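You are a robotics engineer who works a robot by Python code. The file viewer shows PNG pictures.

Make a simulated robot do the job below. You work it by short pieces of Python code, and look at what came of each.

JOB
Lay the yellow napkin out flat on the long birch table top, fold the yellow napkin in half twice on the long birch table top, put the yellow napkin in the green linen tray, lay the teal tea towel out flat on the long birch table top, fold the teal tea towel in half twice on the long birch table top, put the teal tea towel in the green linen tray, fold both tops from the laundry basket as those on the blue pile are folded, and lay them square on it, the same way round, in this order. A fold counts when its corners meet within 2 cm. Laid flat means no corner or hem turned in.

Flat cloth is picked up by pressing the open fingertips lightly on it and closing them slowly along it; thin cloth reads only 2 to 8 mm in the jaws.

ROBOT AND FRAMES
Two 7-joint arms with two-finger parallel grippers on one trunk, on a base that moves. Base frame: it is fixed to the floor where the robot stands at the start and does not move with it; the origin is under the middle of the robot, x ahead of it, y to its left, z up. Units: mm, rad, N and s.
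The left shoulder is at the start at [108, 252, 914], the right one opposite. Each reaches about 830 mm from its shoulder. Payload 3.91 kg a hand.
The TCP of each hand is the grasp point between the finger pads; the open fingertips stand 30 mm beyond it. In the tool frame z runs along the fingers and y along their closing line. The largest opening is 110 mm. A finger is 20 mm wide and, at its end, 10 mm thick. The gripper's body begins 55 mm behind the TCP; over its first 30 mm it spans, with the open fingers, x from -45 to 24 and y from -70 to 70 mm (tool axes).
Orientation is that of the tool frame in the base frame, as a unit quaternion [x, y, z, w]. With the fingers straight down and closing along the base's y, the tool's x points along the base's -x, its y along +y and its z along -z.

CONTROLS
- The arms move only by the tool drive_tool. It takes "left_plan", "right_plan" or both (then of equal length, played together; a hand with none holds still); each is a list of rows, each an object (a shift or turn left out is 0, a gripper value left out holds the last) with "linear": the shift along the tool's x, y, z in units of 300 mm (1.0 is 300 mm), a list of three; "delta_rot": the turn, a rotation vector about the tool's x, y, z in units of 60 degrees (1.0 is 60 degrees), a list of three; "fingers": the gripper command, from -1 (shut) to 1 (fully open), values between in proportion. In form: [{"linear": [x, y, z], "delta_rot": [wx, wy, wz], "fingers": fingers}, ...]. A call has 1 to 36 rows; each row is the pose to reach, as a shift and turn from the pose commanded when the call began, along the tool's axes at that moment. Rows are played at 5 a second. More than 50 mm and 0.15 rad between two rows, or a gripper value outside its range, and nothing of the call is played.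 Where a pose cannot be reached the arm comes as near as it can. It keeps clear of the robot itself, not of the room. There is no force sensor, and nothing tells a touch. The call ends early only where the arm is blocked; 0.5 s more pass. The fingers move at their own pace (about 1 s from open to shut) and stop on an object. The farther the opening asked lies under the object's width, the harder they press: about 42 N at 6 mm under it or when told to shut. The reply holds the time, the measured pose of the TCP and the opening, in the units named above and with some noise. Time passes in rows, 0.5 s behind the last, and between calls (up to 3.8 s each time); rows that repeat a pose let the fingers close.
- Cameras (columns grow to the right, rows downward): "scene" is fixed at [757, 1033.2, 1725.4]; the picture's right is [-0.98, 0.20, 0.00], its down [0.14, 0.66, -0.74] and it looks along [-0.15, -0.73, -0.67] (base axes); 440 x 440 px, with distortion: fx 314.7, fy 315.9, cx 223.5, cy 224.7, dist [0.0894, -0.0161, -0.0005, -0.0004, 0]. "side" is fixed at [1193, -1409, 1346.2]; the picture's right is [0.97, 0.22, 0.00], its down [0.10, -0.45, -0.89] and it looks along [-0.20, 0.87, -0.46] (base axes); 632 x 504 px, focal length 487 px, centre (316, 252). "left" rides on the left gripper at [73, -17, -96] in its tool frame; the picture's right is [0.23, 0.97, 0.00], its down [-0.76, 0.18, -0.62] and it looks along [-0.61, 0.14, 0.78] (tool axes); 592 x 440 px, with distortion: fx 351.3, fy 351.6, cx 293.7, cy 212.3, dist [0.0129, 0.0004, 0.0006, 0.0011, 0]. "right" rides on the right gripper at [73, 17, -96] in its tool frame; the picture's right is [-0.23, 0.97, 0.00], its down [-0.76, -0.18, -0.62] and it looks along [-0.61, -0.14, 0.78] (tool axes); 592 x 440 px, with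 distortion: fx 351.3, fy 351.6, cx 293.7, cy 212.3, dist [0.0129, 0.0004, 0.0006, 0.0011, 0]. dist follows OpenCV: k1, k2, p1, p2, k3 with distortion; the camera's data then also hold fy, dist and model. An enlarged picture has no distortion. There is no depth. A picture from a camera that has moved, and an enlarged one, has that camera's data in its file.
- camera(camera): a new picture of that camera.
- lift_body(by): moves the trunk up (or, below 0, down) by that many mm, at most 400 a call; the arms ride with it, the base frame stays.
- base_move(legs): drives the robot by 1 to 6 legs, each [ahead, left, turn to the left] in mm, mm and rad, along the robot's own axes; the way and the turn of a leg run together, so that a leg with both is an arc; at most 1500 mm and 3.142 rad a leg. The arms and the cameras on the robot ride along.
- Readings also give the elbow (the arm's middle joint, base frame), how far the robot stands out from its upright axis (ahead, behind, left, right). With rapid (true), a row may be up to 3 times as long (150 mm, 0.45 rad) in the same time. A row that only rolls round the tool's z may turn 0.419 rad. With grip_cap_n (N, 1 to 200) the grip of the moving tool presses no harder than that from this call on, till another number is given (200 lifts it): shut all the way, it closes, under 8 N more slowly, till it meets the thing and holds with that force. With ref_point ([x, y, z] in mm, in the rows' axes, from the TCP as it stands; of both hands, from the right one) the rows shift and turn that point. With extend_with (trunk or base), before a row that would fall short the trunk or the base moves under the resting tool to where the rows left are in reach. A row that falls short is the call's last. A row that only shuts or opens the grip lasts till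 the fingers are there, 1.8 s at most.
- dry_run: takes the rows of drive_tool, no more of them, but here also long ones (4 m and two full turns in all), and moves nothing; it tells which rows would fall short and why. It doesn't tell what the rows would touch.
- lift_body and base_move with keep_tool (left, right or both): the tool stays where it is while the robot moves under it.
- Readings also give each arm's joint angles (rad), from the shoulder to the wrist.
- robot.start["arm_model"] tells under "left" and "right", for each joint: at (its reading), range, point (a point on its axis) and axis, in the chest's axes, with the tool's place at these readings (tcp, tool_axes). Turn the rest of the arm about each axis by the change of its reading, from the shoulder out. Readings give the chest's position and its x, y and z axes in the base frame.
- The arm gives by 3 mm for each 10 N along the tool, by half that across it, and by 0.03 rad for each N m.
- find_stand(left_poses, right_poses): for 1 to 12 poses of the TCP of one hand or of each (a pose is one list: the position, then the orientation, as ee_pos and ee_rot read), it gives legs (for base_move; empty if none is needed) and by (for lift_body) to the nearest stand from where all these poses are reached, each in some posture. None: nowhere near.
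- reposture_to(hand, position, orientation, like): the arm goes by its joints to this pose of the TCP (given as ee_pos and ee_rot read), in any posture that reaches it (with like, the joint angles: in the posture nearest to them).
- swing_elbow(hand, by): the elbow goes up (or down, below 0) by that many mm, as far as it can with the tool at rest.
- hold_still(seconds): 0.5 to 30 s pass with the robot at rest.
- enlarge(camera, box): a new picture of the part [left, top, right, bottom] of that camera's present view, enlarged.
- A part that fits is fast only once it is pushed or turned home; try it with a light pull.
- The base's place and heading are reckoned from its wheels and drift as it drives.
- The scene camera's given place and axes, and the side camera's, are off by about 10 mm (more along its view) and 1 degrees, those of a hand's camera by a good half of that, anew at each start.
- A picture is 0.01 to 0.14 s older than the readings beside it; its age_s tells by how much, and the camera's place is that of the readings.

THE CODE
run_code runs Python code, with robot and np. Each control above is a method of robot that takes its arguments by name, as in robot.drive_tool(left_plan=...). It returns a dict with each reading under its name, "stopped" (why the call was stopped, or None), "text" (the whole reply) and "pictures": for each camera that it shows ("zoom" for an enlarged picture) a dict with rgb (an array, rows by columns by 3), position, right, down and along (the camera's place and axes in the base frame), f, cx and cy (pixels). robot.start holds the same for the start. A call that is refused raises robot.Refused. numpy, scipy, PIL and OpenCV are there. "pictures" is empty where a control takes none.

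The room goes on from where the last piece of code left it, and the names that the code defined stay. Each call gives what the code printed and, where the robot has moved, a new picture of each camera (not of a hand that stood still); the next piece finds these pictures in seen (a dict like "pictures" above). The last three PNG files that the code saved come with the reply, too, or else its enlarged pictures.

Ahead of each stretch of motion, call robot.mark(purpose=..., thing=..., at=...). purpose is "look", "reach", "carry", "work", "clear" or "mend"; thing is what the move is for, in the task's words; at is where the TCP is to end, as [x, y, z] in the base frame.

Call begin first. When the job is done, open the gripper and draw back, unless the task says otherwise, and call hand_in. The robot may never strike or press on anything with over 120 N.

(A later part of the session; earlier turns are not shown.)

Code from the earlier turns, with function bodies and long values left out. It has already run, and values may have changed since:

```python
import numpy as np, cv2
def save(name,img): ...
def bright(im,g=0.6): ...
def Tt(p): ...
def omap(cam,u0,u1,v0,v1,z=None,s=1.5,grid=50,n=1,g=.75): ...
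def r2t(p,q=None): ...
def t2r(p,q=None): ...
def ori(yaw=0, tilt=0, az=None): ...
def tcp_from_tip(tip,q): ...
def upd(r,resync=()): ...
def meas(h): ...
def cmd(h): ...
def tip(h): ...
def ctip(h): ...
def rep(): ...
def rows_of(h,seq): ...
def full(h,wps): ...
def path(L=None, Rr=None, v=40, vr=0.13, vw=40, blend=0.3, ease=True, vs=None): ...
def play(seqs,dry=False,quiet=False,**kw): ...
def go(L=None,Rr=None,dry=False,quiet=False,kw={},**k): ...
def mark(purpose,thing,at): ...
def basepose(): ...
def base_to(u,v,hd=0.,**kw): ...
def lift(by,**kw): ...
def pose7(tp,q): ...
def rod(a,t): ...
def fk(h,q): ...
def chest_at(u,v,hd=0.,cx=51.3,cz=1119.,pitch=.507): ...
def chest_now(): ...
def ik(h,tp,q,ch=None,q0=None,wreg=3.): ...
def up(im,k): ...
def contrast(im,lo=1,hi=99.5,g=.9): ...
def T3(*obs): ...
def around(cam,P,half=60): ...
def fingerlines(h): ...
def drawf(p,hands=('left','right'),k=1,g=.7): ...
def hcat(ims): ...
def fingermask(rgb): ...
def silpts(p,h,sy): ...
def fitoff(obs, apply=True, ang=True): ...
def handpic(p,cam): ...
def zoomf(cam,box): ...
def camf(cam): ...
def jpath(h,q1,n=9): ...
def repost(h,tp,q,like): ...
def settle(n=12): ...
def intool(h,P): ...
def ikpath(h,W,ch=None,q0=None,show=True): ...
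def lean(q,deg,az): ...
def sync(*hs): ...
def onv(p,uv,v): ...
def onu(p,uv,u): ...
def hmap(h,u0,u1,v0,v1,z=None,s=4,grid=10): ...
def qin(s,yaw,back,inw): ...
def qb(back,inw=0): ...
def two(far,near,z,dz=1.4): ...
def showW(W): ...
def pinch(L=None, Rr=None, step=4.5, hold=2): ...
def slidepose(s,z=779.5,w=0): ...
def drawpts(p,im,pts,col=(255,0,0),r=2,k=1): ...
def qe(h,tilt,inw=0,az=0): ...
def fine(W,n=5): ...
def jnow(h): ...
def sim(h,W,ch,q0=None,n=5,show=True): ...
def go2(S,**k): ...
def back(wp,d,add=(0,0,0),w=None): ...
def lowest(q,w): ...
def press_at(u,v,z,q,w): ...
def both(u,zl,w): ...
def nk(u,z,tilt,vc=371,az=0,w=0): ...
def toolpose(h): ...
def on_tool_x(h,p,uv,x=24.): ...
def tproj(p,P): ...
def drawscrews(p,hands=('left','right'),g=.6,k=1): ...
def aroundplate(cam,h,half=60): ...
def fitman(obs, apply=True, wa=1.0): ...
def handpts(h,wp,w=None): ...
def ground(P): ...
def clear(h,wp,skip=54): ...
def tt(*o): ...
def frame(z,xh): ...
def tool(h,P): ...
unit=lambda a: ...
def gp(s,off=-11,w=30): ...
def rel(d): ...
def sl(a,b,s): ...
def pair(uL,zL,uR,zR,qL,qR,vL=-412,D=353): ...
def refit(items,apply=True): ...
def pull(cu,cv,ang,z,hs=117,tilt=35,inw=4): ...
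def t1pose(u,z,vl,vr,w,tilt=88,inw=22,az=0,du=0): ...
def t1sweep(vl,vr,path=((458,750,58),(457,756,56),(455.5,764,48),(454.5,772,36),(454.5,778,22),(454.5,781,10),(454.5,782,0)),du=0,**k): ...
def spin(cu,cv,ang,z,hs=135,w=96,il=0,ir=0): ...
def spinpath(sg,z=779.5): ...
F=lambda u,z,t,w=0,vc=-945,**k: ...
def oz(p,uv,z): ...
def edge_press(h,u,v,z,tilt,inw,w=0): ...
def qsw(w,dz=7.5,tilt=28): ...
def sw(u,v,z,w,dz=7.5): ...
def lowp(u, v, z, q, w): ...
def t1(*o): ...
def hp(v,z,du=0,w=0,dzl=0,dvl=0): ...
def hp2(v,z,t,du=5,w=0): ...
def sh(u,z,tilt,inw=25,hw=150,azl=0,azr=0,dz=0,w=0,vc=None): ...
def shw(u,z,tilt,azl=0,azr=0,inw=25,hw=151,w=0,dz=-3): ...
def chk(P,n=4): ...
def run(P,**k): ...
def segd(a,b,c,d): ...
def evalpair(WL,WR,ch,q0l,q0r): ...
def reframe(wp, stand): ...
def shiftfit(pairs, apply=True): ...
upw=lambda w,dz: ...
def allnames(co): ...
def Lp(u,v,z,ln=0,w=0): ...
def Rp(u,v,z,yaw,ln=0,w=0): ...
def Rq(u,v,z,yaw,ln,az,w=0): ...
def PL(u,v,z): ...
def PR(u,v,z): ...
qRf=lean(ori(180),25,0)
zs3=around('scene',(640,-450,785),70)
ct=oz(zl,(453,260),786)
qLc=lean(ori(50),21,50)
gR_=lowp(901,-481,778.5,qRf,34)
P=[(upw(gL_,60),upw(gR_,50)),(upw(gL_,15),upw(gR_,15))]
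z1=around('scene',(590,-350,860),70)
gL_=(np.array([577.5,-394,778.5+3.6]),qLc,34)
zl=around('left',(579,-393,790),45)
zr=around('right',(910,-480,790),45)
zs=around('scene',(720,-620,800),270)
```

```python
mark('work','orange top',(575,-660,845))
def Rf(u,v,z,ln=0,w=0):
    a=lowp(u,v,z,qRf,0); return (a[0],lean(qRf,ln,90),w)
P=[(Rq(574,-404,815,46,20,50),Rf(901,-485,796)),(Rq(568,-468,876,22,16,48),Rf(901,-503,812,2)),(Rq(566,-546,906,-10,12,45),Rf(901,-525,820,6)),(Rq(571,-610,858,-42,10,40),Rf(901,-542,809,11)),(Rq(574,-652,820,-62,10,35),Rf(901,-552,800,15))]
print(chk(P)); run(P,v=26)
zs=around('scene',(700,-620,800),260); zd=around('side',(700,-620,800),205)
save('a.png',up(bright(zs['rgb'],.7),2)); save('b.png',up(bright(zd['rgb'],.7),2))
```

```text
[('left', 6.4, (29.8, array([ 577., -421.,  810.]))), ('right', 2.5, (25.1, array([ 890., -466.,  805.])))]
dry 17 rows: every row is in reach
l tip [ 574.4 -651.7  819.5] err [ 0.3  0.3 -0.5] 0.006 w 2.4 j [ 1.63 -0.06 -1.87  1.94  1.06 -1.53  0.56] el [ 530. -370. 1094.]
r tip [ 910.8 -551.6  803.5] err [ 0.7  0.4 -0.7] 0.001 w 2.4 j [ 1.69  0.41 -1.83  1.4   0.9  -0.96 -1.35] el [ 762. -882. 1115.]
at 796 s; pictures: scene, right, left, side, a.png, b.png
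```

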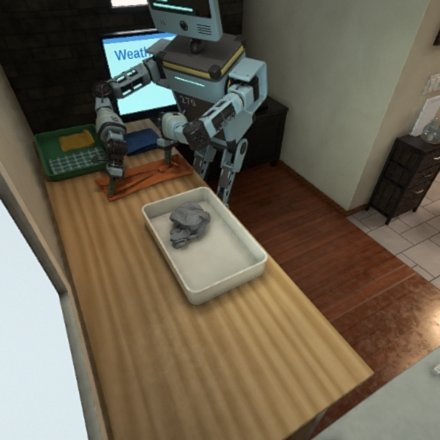

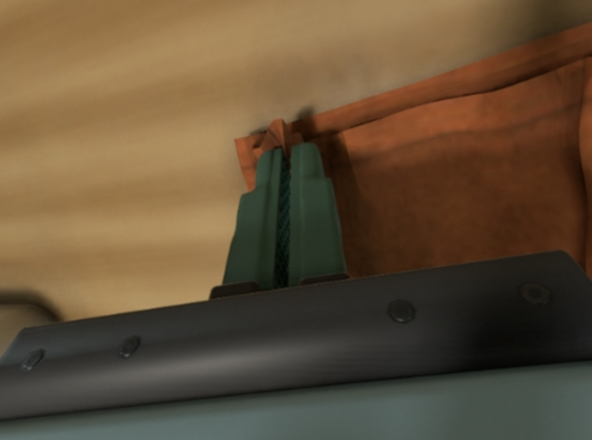

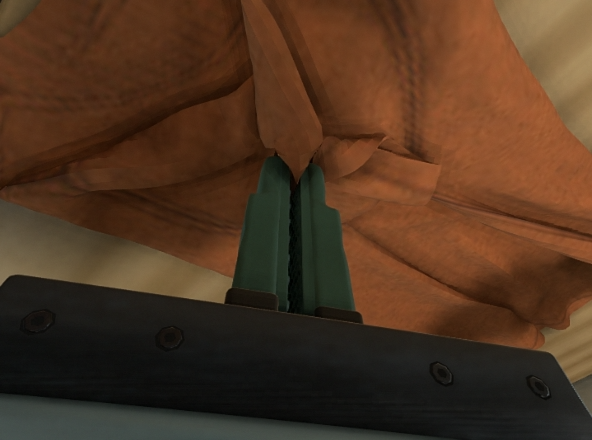

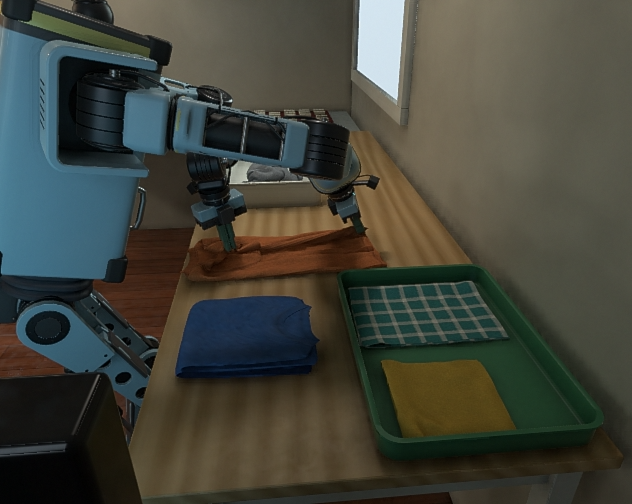

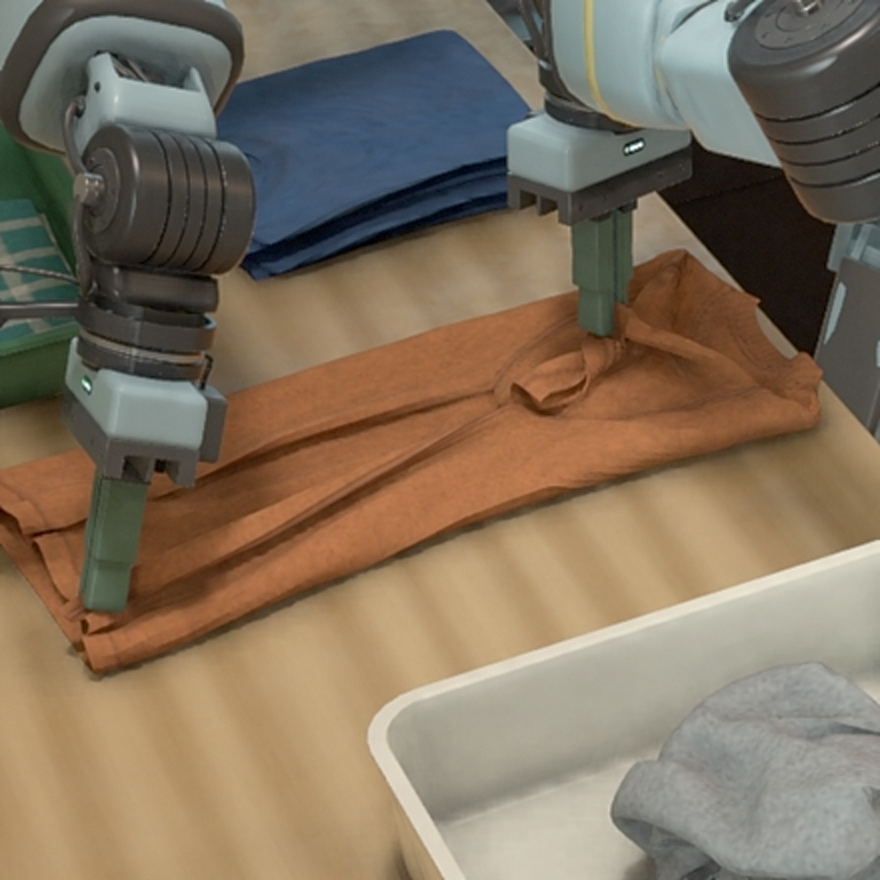

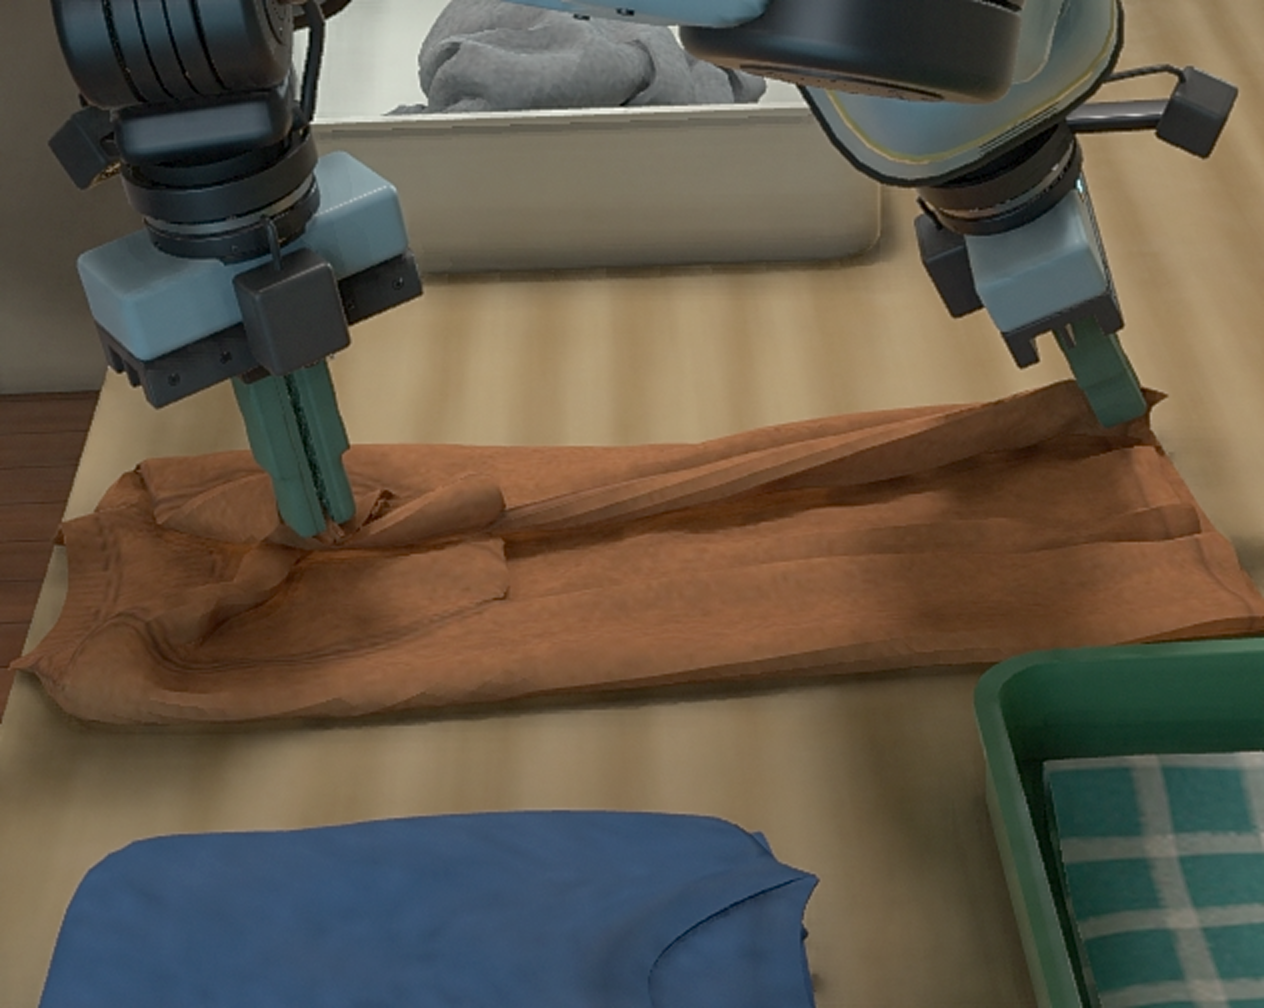

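```python
rep()
import inspect
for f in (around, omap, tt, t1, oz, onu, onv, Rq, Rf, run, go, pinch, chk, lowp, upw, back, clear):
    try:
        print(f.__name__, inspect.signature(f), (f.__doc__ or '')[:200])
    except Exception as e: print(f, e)
zs=around('scene',[700,-620,790],330)
zd=around('side',[700,-620,790],330)
save(hcat([zs['rgb'],zd['rgb']]),'a.png') if False else None
```

```text
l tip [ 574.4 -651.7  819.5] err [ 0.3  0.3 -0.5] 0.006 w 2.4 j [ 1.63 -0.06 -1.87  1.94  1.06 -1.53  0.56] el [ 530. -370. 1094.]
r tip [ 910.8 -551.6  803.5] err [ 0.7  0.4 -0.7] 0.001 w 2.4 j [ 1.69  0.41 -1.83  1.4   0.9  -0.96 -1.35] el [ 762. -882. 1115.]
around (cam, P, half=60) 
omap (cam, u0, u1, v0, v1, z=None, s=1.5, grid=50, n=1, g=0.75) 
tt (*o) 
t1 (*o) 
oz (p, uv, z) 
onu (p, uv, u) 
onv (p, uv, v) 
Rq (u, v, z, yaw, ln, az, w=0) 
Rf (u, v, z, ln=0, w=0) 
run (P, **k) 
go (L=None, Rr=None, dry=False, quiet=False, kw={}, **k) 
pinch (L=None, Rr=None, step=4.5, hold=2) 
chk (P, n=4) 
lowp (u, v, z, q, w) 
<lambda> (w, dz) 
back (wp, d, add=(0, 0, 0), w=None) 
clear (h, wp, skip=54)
at 796 s; pictures: 1497_zoom.png, 1498_zoom.png
```

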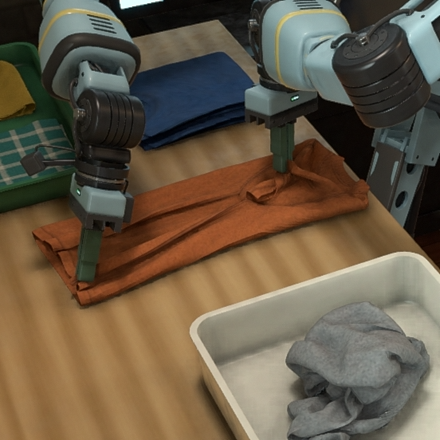

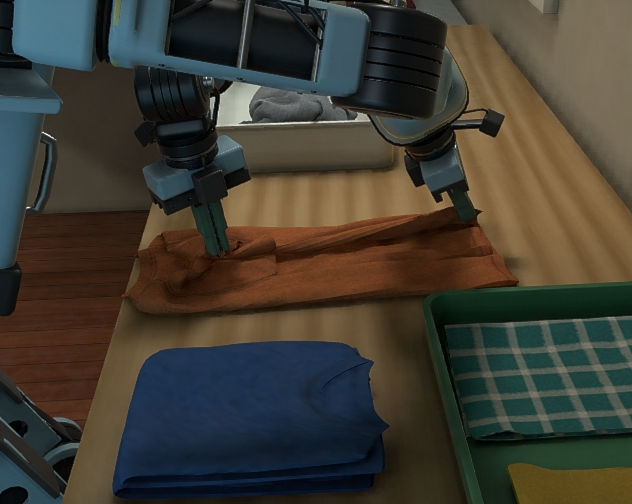

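```python
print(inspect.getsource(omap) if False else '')
m=omap('scene',430,980,-800,-480,z=783,s=1.8,n=3)
print(type(m))
m2=omap('side',430,980,-800,-480,z=790,s=1.8,n=3)
try:
    save(m,'a.png'); save(m2,'b.png')
except Exception as e: print(e)
```

```text
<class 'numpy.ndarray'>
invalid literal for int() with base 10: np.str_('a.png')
at 796 s; pictures: 1514_zoom.png, 1515_zoom.png, 1516_zoom.png
```

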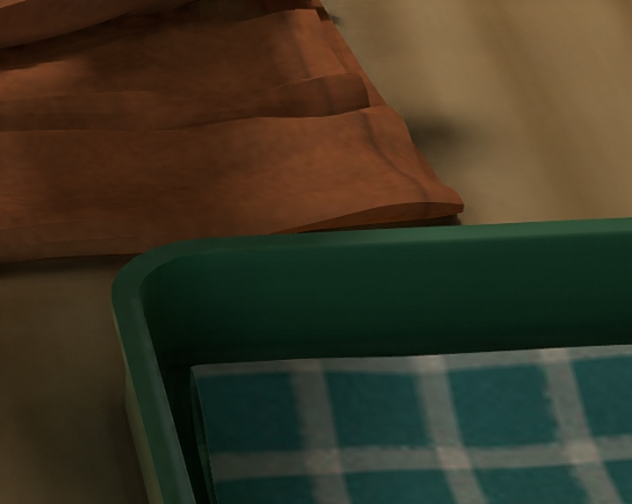

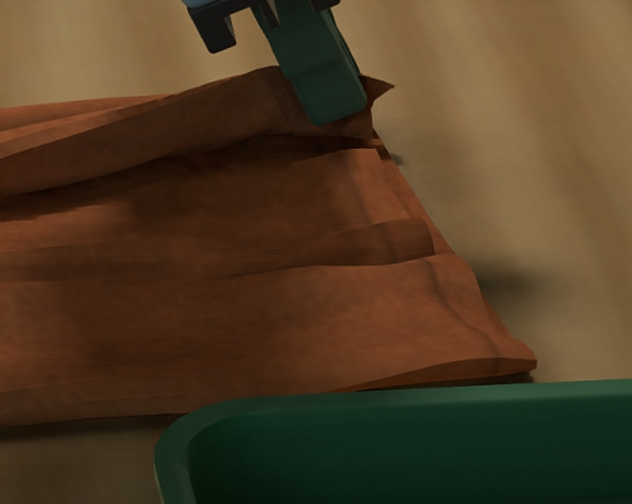

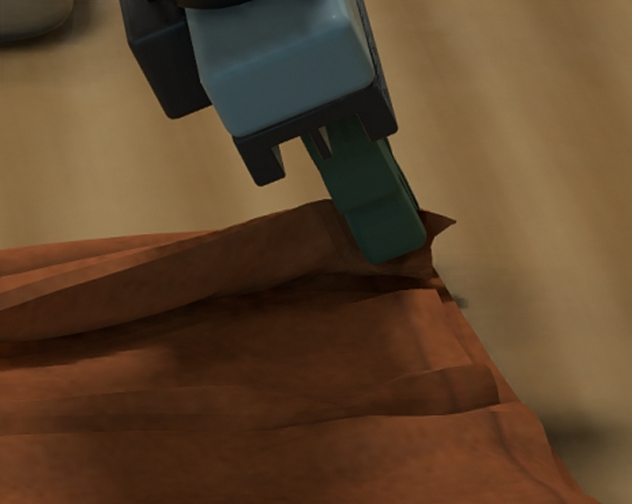

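```python
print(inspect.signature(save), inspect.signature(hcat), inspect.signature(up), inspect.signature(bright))
save('a.png',m); save('b.png',m2)
```

```text
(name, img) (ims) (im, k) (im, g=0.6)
at 796 s; pictures: a.png, b.png
```

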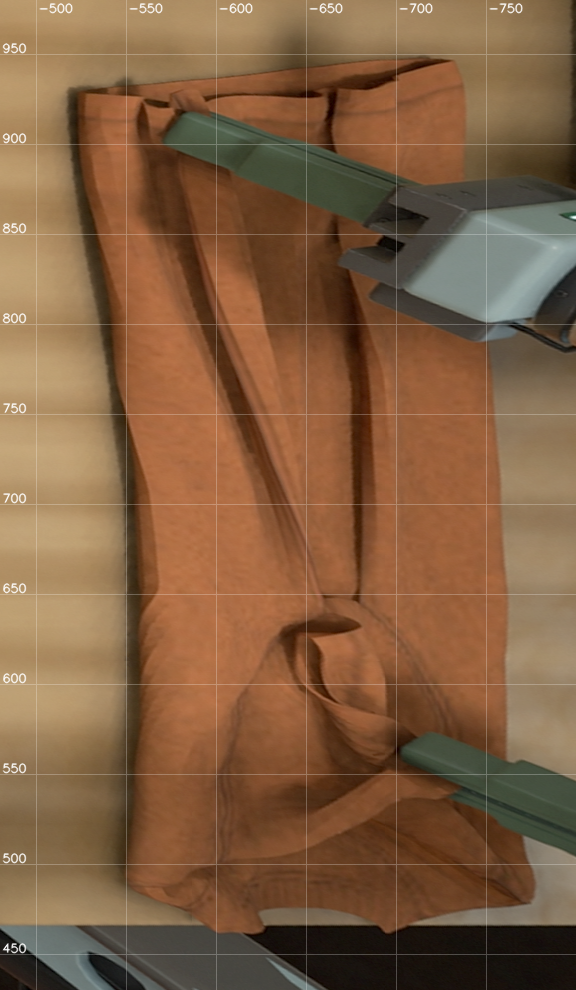

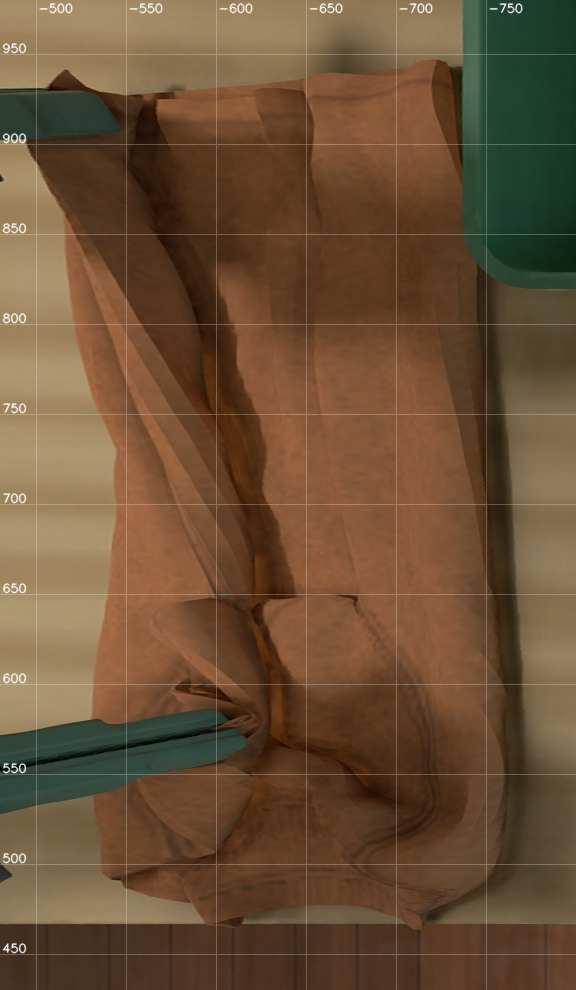

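```python
za=around('scene',[580,-640,800],120)
zb=around('side',[580,-640,800],120)
cl=camf('left')
save('a.png',bright(up(za['rgb'],2))); save('b.png',bright(up(zb['rgb'],2))); save('c.png',bright(up(cl['rgb'],2)))
```

```text
at 796 s; pictures: a.png, b.png, c.png
```

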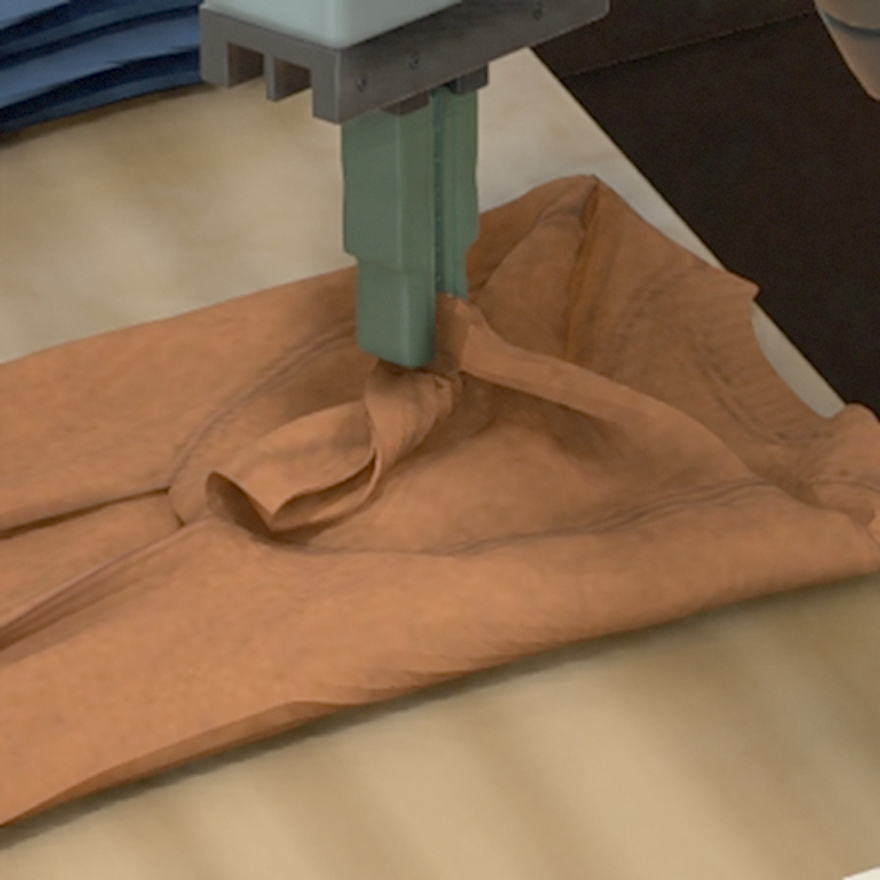

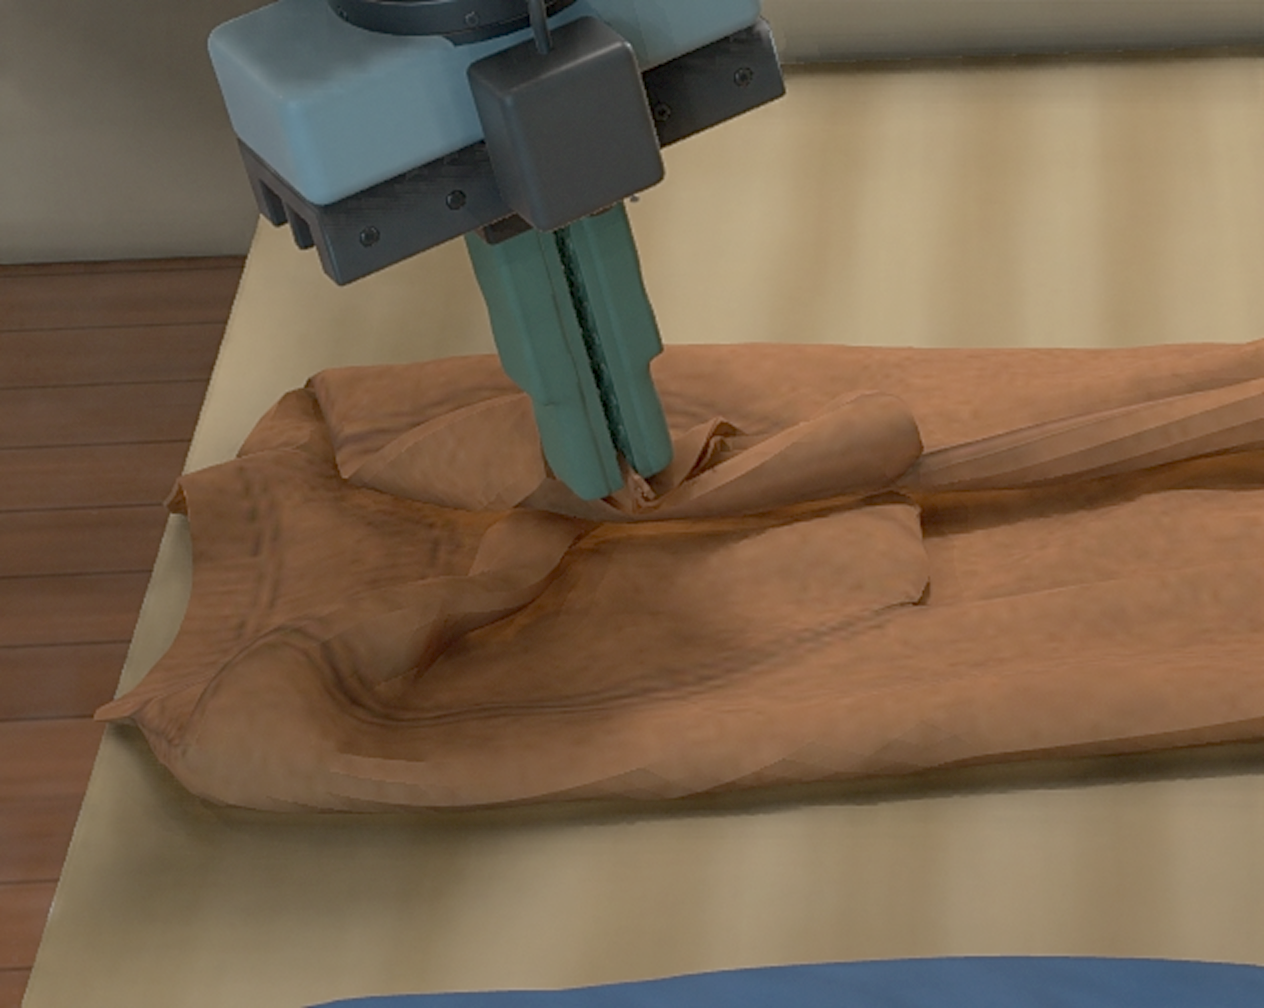

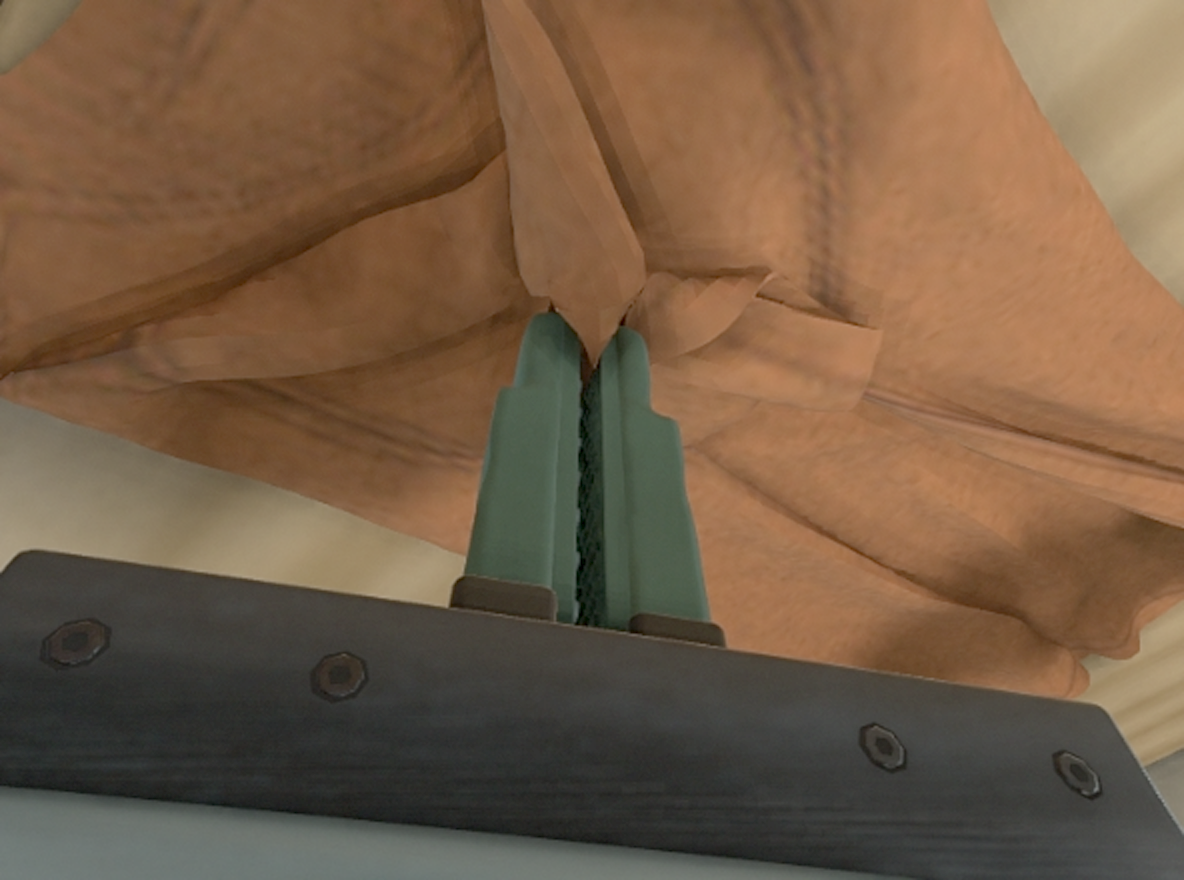

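```python
mark('work','orange top',[562,-690,800])
P=[(Rq(568,-675,816,-62,10,35),Rf(901,-558,795,15)),
   (Rq(561,-693,802,-62,10,35),Rf(901,-561,790,15))]
chk(P)
run(P,v=60)
za=around('scene',[580,-640,800],130)
zb=around('side',[580,-640,800],130)
cl=camf('left')
save('a.png',bright(up(za['rgb'],2))); save('b.png',bright(up(zb['rgb'],1.5))); save('c.png',bright(up(cl['rgb'],2)))
```

```text
dry 1 rows: every row is in reach
l tip [ 564.5 -691.8  801. ] err [ 3.4  1.2 -1. ] 0.002 w 2.4 j [ 1.57 -0.17 -1.9   1.84  1.02 -1.54  0.6 ] el [ 535. -413. 1075.]
r tip [ 911.5 -562.6  795.1] err [ 1.4 -1.6  0.9] 0.002 w 2.4 j [ 1.68  0.43 -1.84  1.41  0.88 -0.94 -1.34] el [ 761. -893. 1108.]
at 797 s; pictures: scene, right, left, side, a.png, b.png, c.png
```

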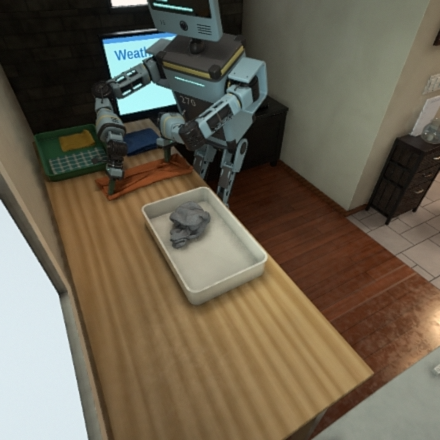

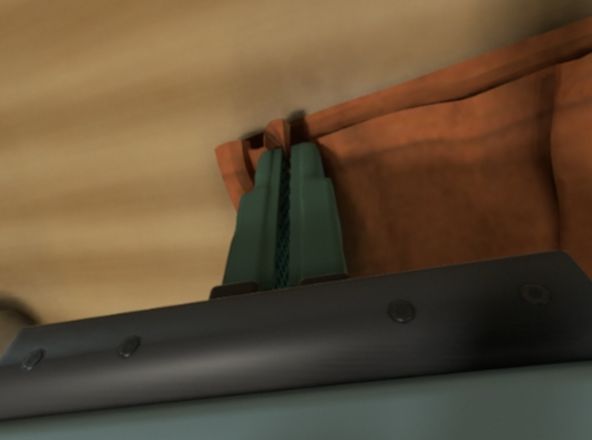

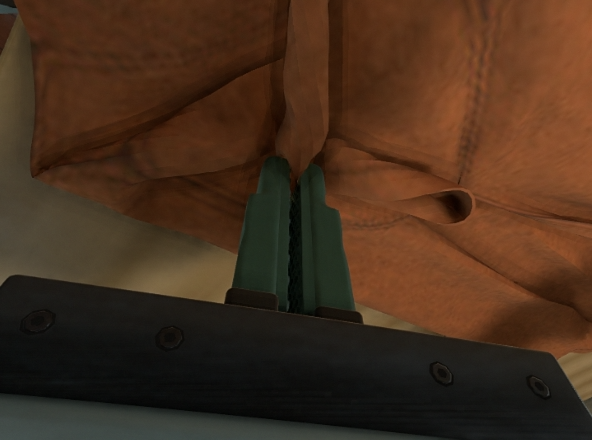

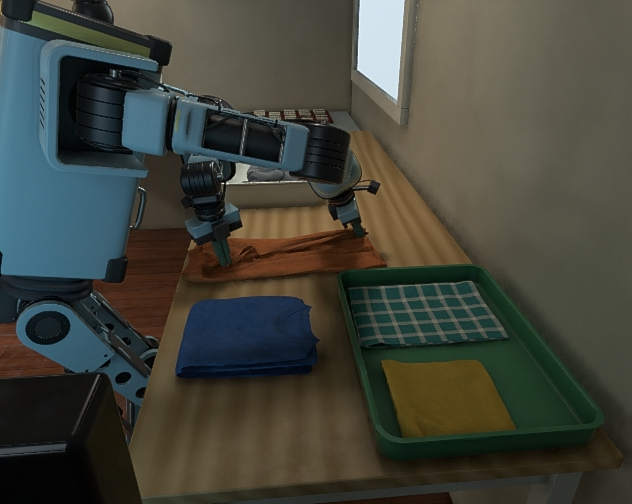

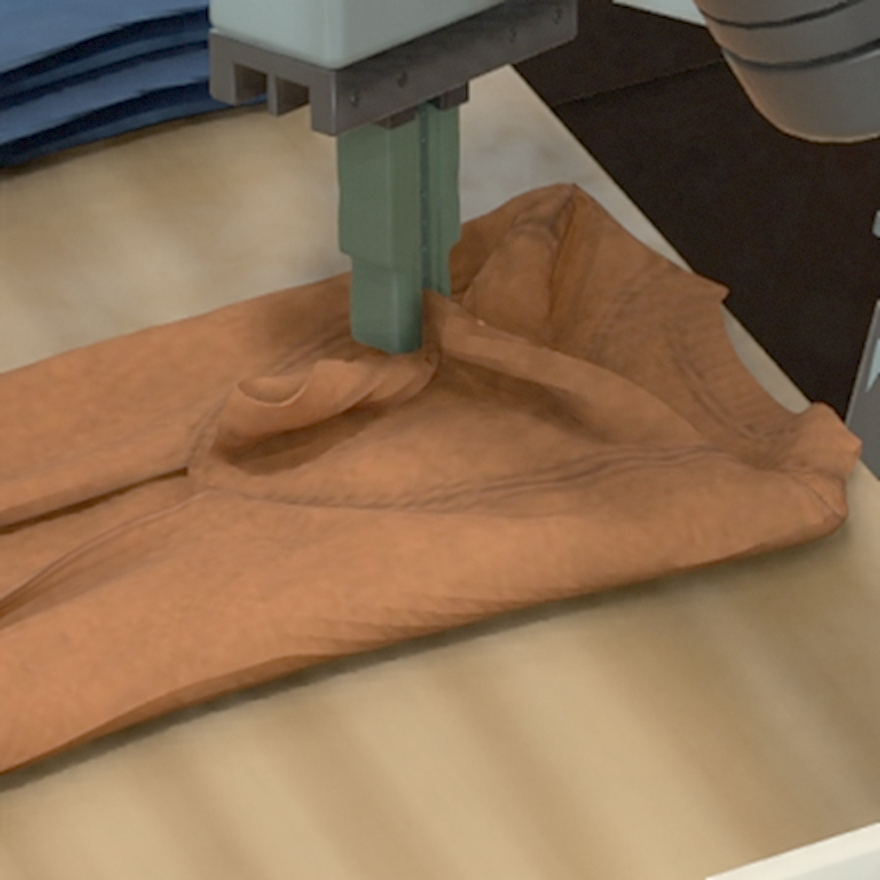

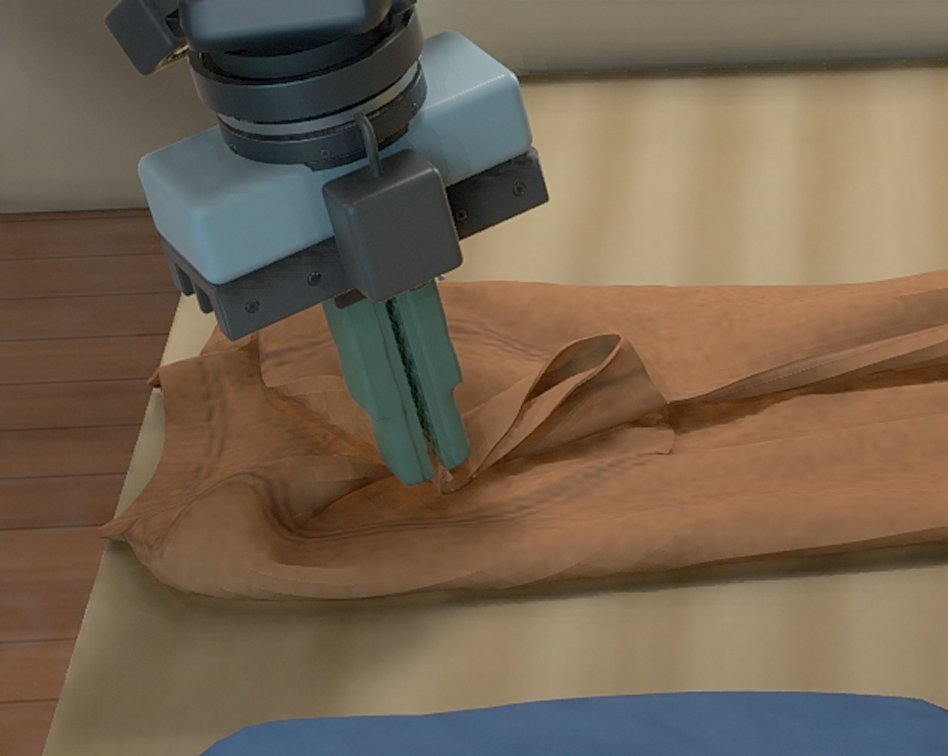

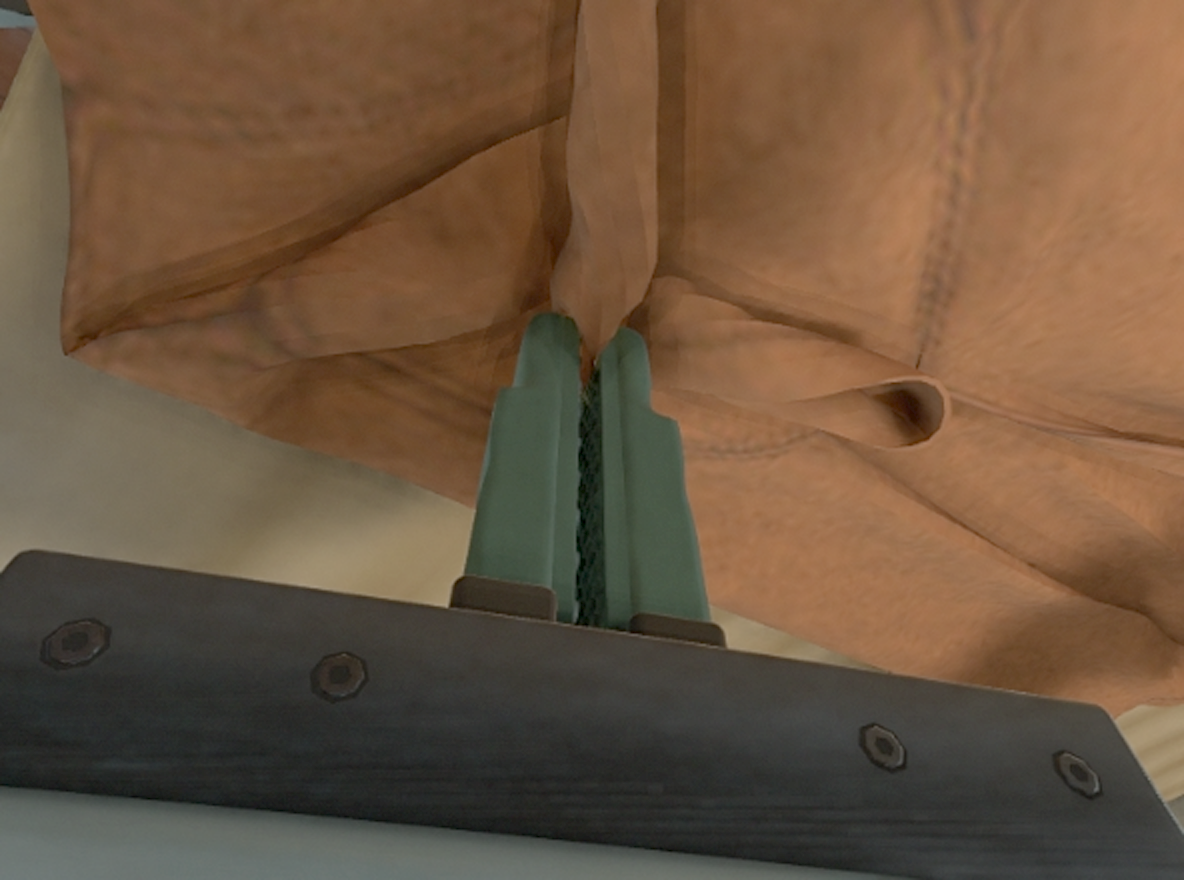

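```python
m=omap('scene',430,980,-800,-480,z=783,s=1.8,n=3)
save('a.png',m)
za=around('scene',[600,-660,800],90)
zb=around('side',[600,-660,800],90)
save('b.png',bright(up(za['rgb'],2))); save('c.png',bright(up(zb['rgb'],2)))
```

```text
at 797 s; pictures: a.png, b.png, c.png
```

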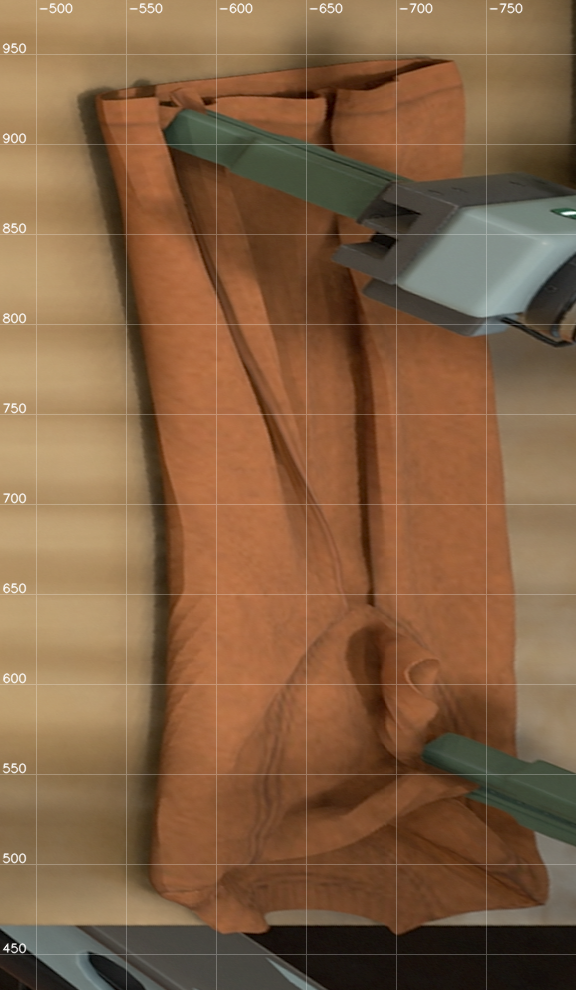

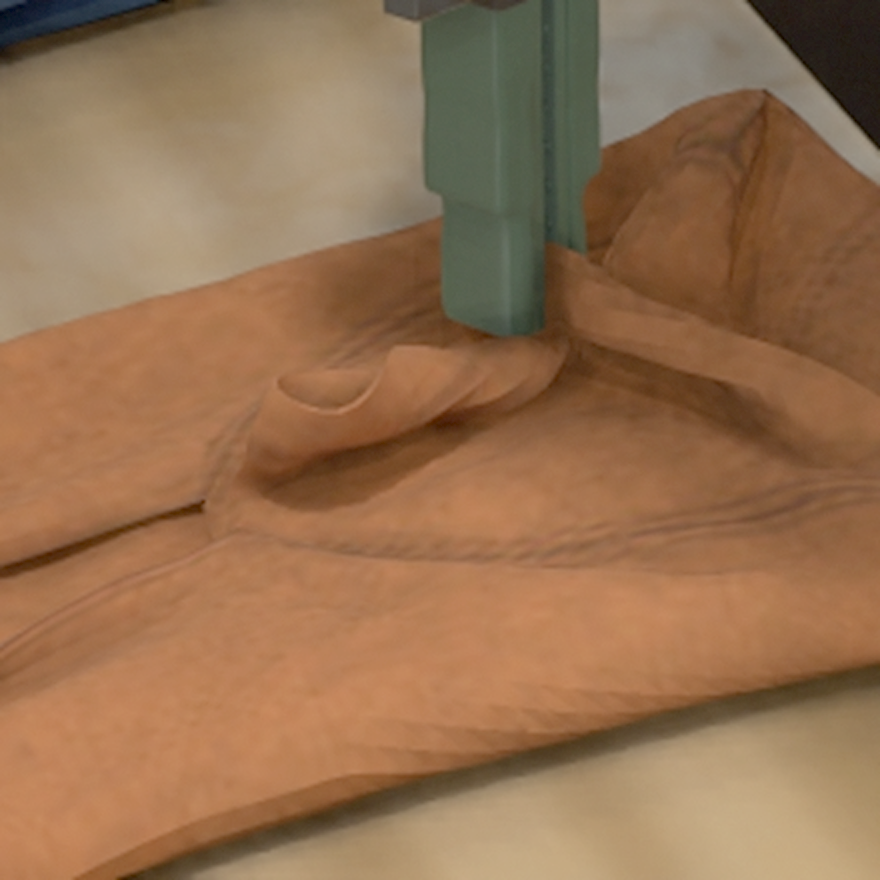

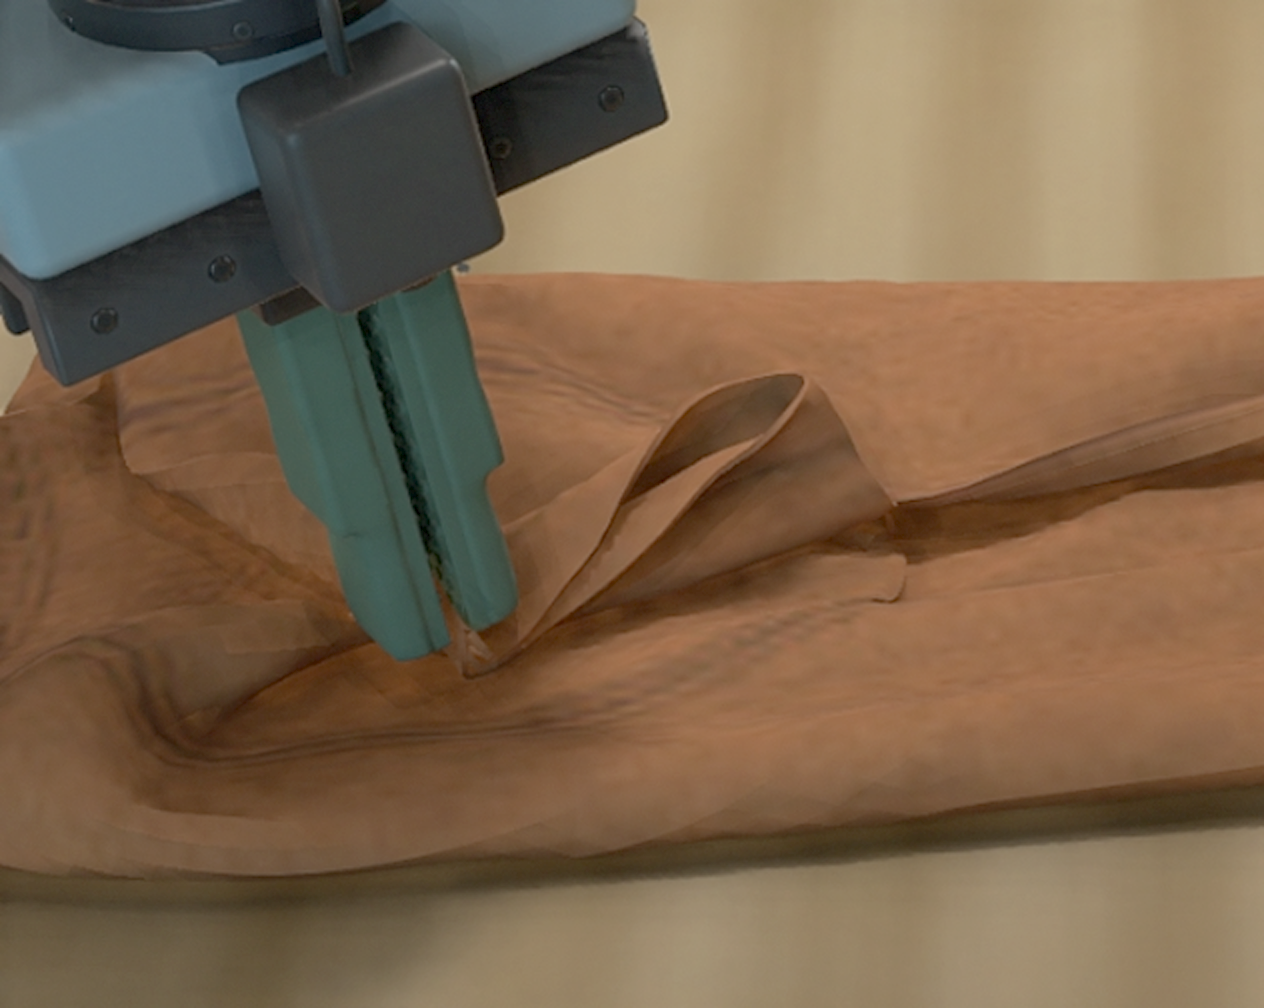

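```python
mark('clear','orange top',[540,-700,835])
d=np.array([-0.883,-0.469])
c0=np.array([563,-688])
def Lw(s,z,w): 
    p=c0+d*s
    return Rq(p[0],p[1],z,-62,10,35,w)
P=[(Lw(4,799,14),Rf(901,-563,789,15,14)),
   (Lw(16,799,36),Rf(901,-576,789,15,36)),
   (Lw(32,799,36),Rf(901,-600,789,15,36)),
   (Lw(38,835,30),Rf(898,-608,830,15,36))]
print(Rq(561,-693,802,-62,10,35)[0], Lw(16,799,36)[0])
run(P,v=70,vw=60)
za=around('scene',[600,-660,800],130)
zb=around('side',[600,-660,800],130)
zc=around('scene',[880,-620,800],130)
save('a.png',bright(up(za['rgb'],2))); save('b.png',bright(up(zb['rgb'],1.5))); save('c.png',bright(up(zc['rgb'],2)))
```

```text
[ 561. -693.  802.] [ 548.872 -695.504  799.   ]
dry 2 rows: every row is in reach
l tip [ 531.1 -707.4  833.7] err [ 1.6 -1.6 -1.3] 0.002 w 30.4 j [ 1.58 -0.21 -1.85  1.95  1.06 -1.64  0.71] el [ 539. -424. 1077.]
r tip [ 909.5 -608.1  834.8] err [ 2.4 -0.   0.6] 0.005 w 35.3 j [ 1.75  0.6  -1.83  1.62  0.89 -1.   -1.35] el [ 766. -946. 1139.]
at 799 s; pictures: scene, right, left, side, a.png, b.png, c.png
```

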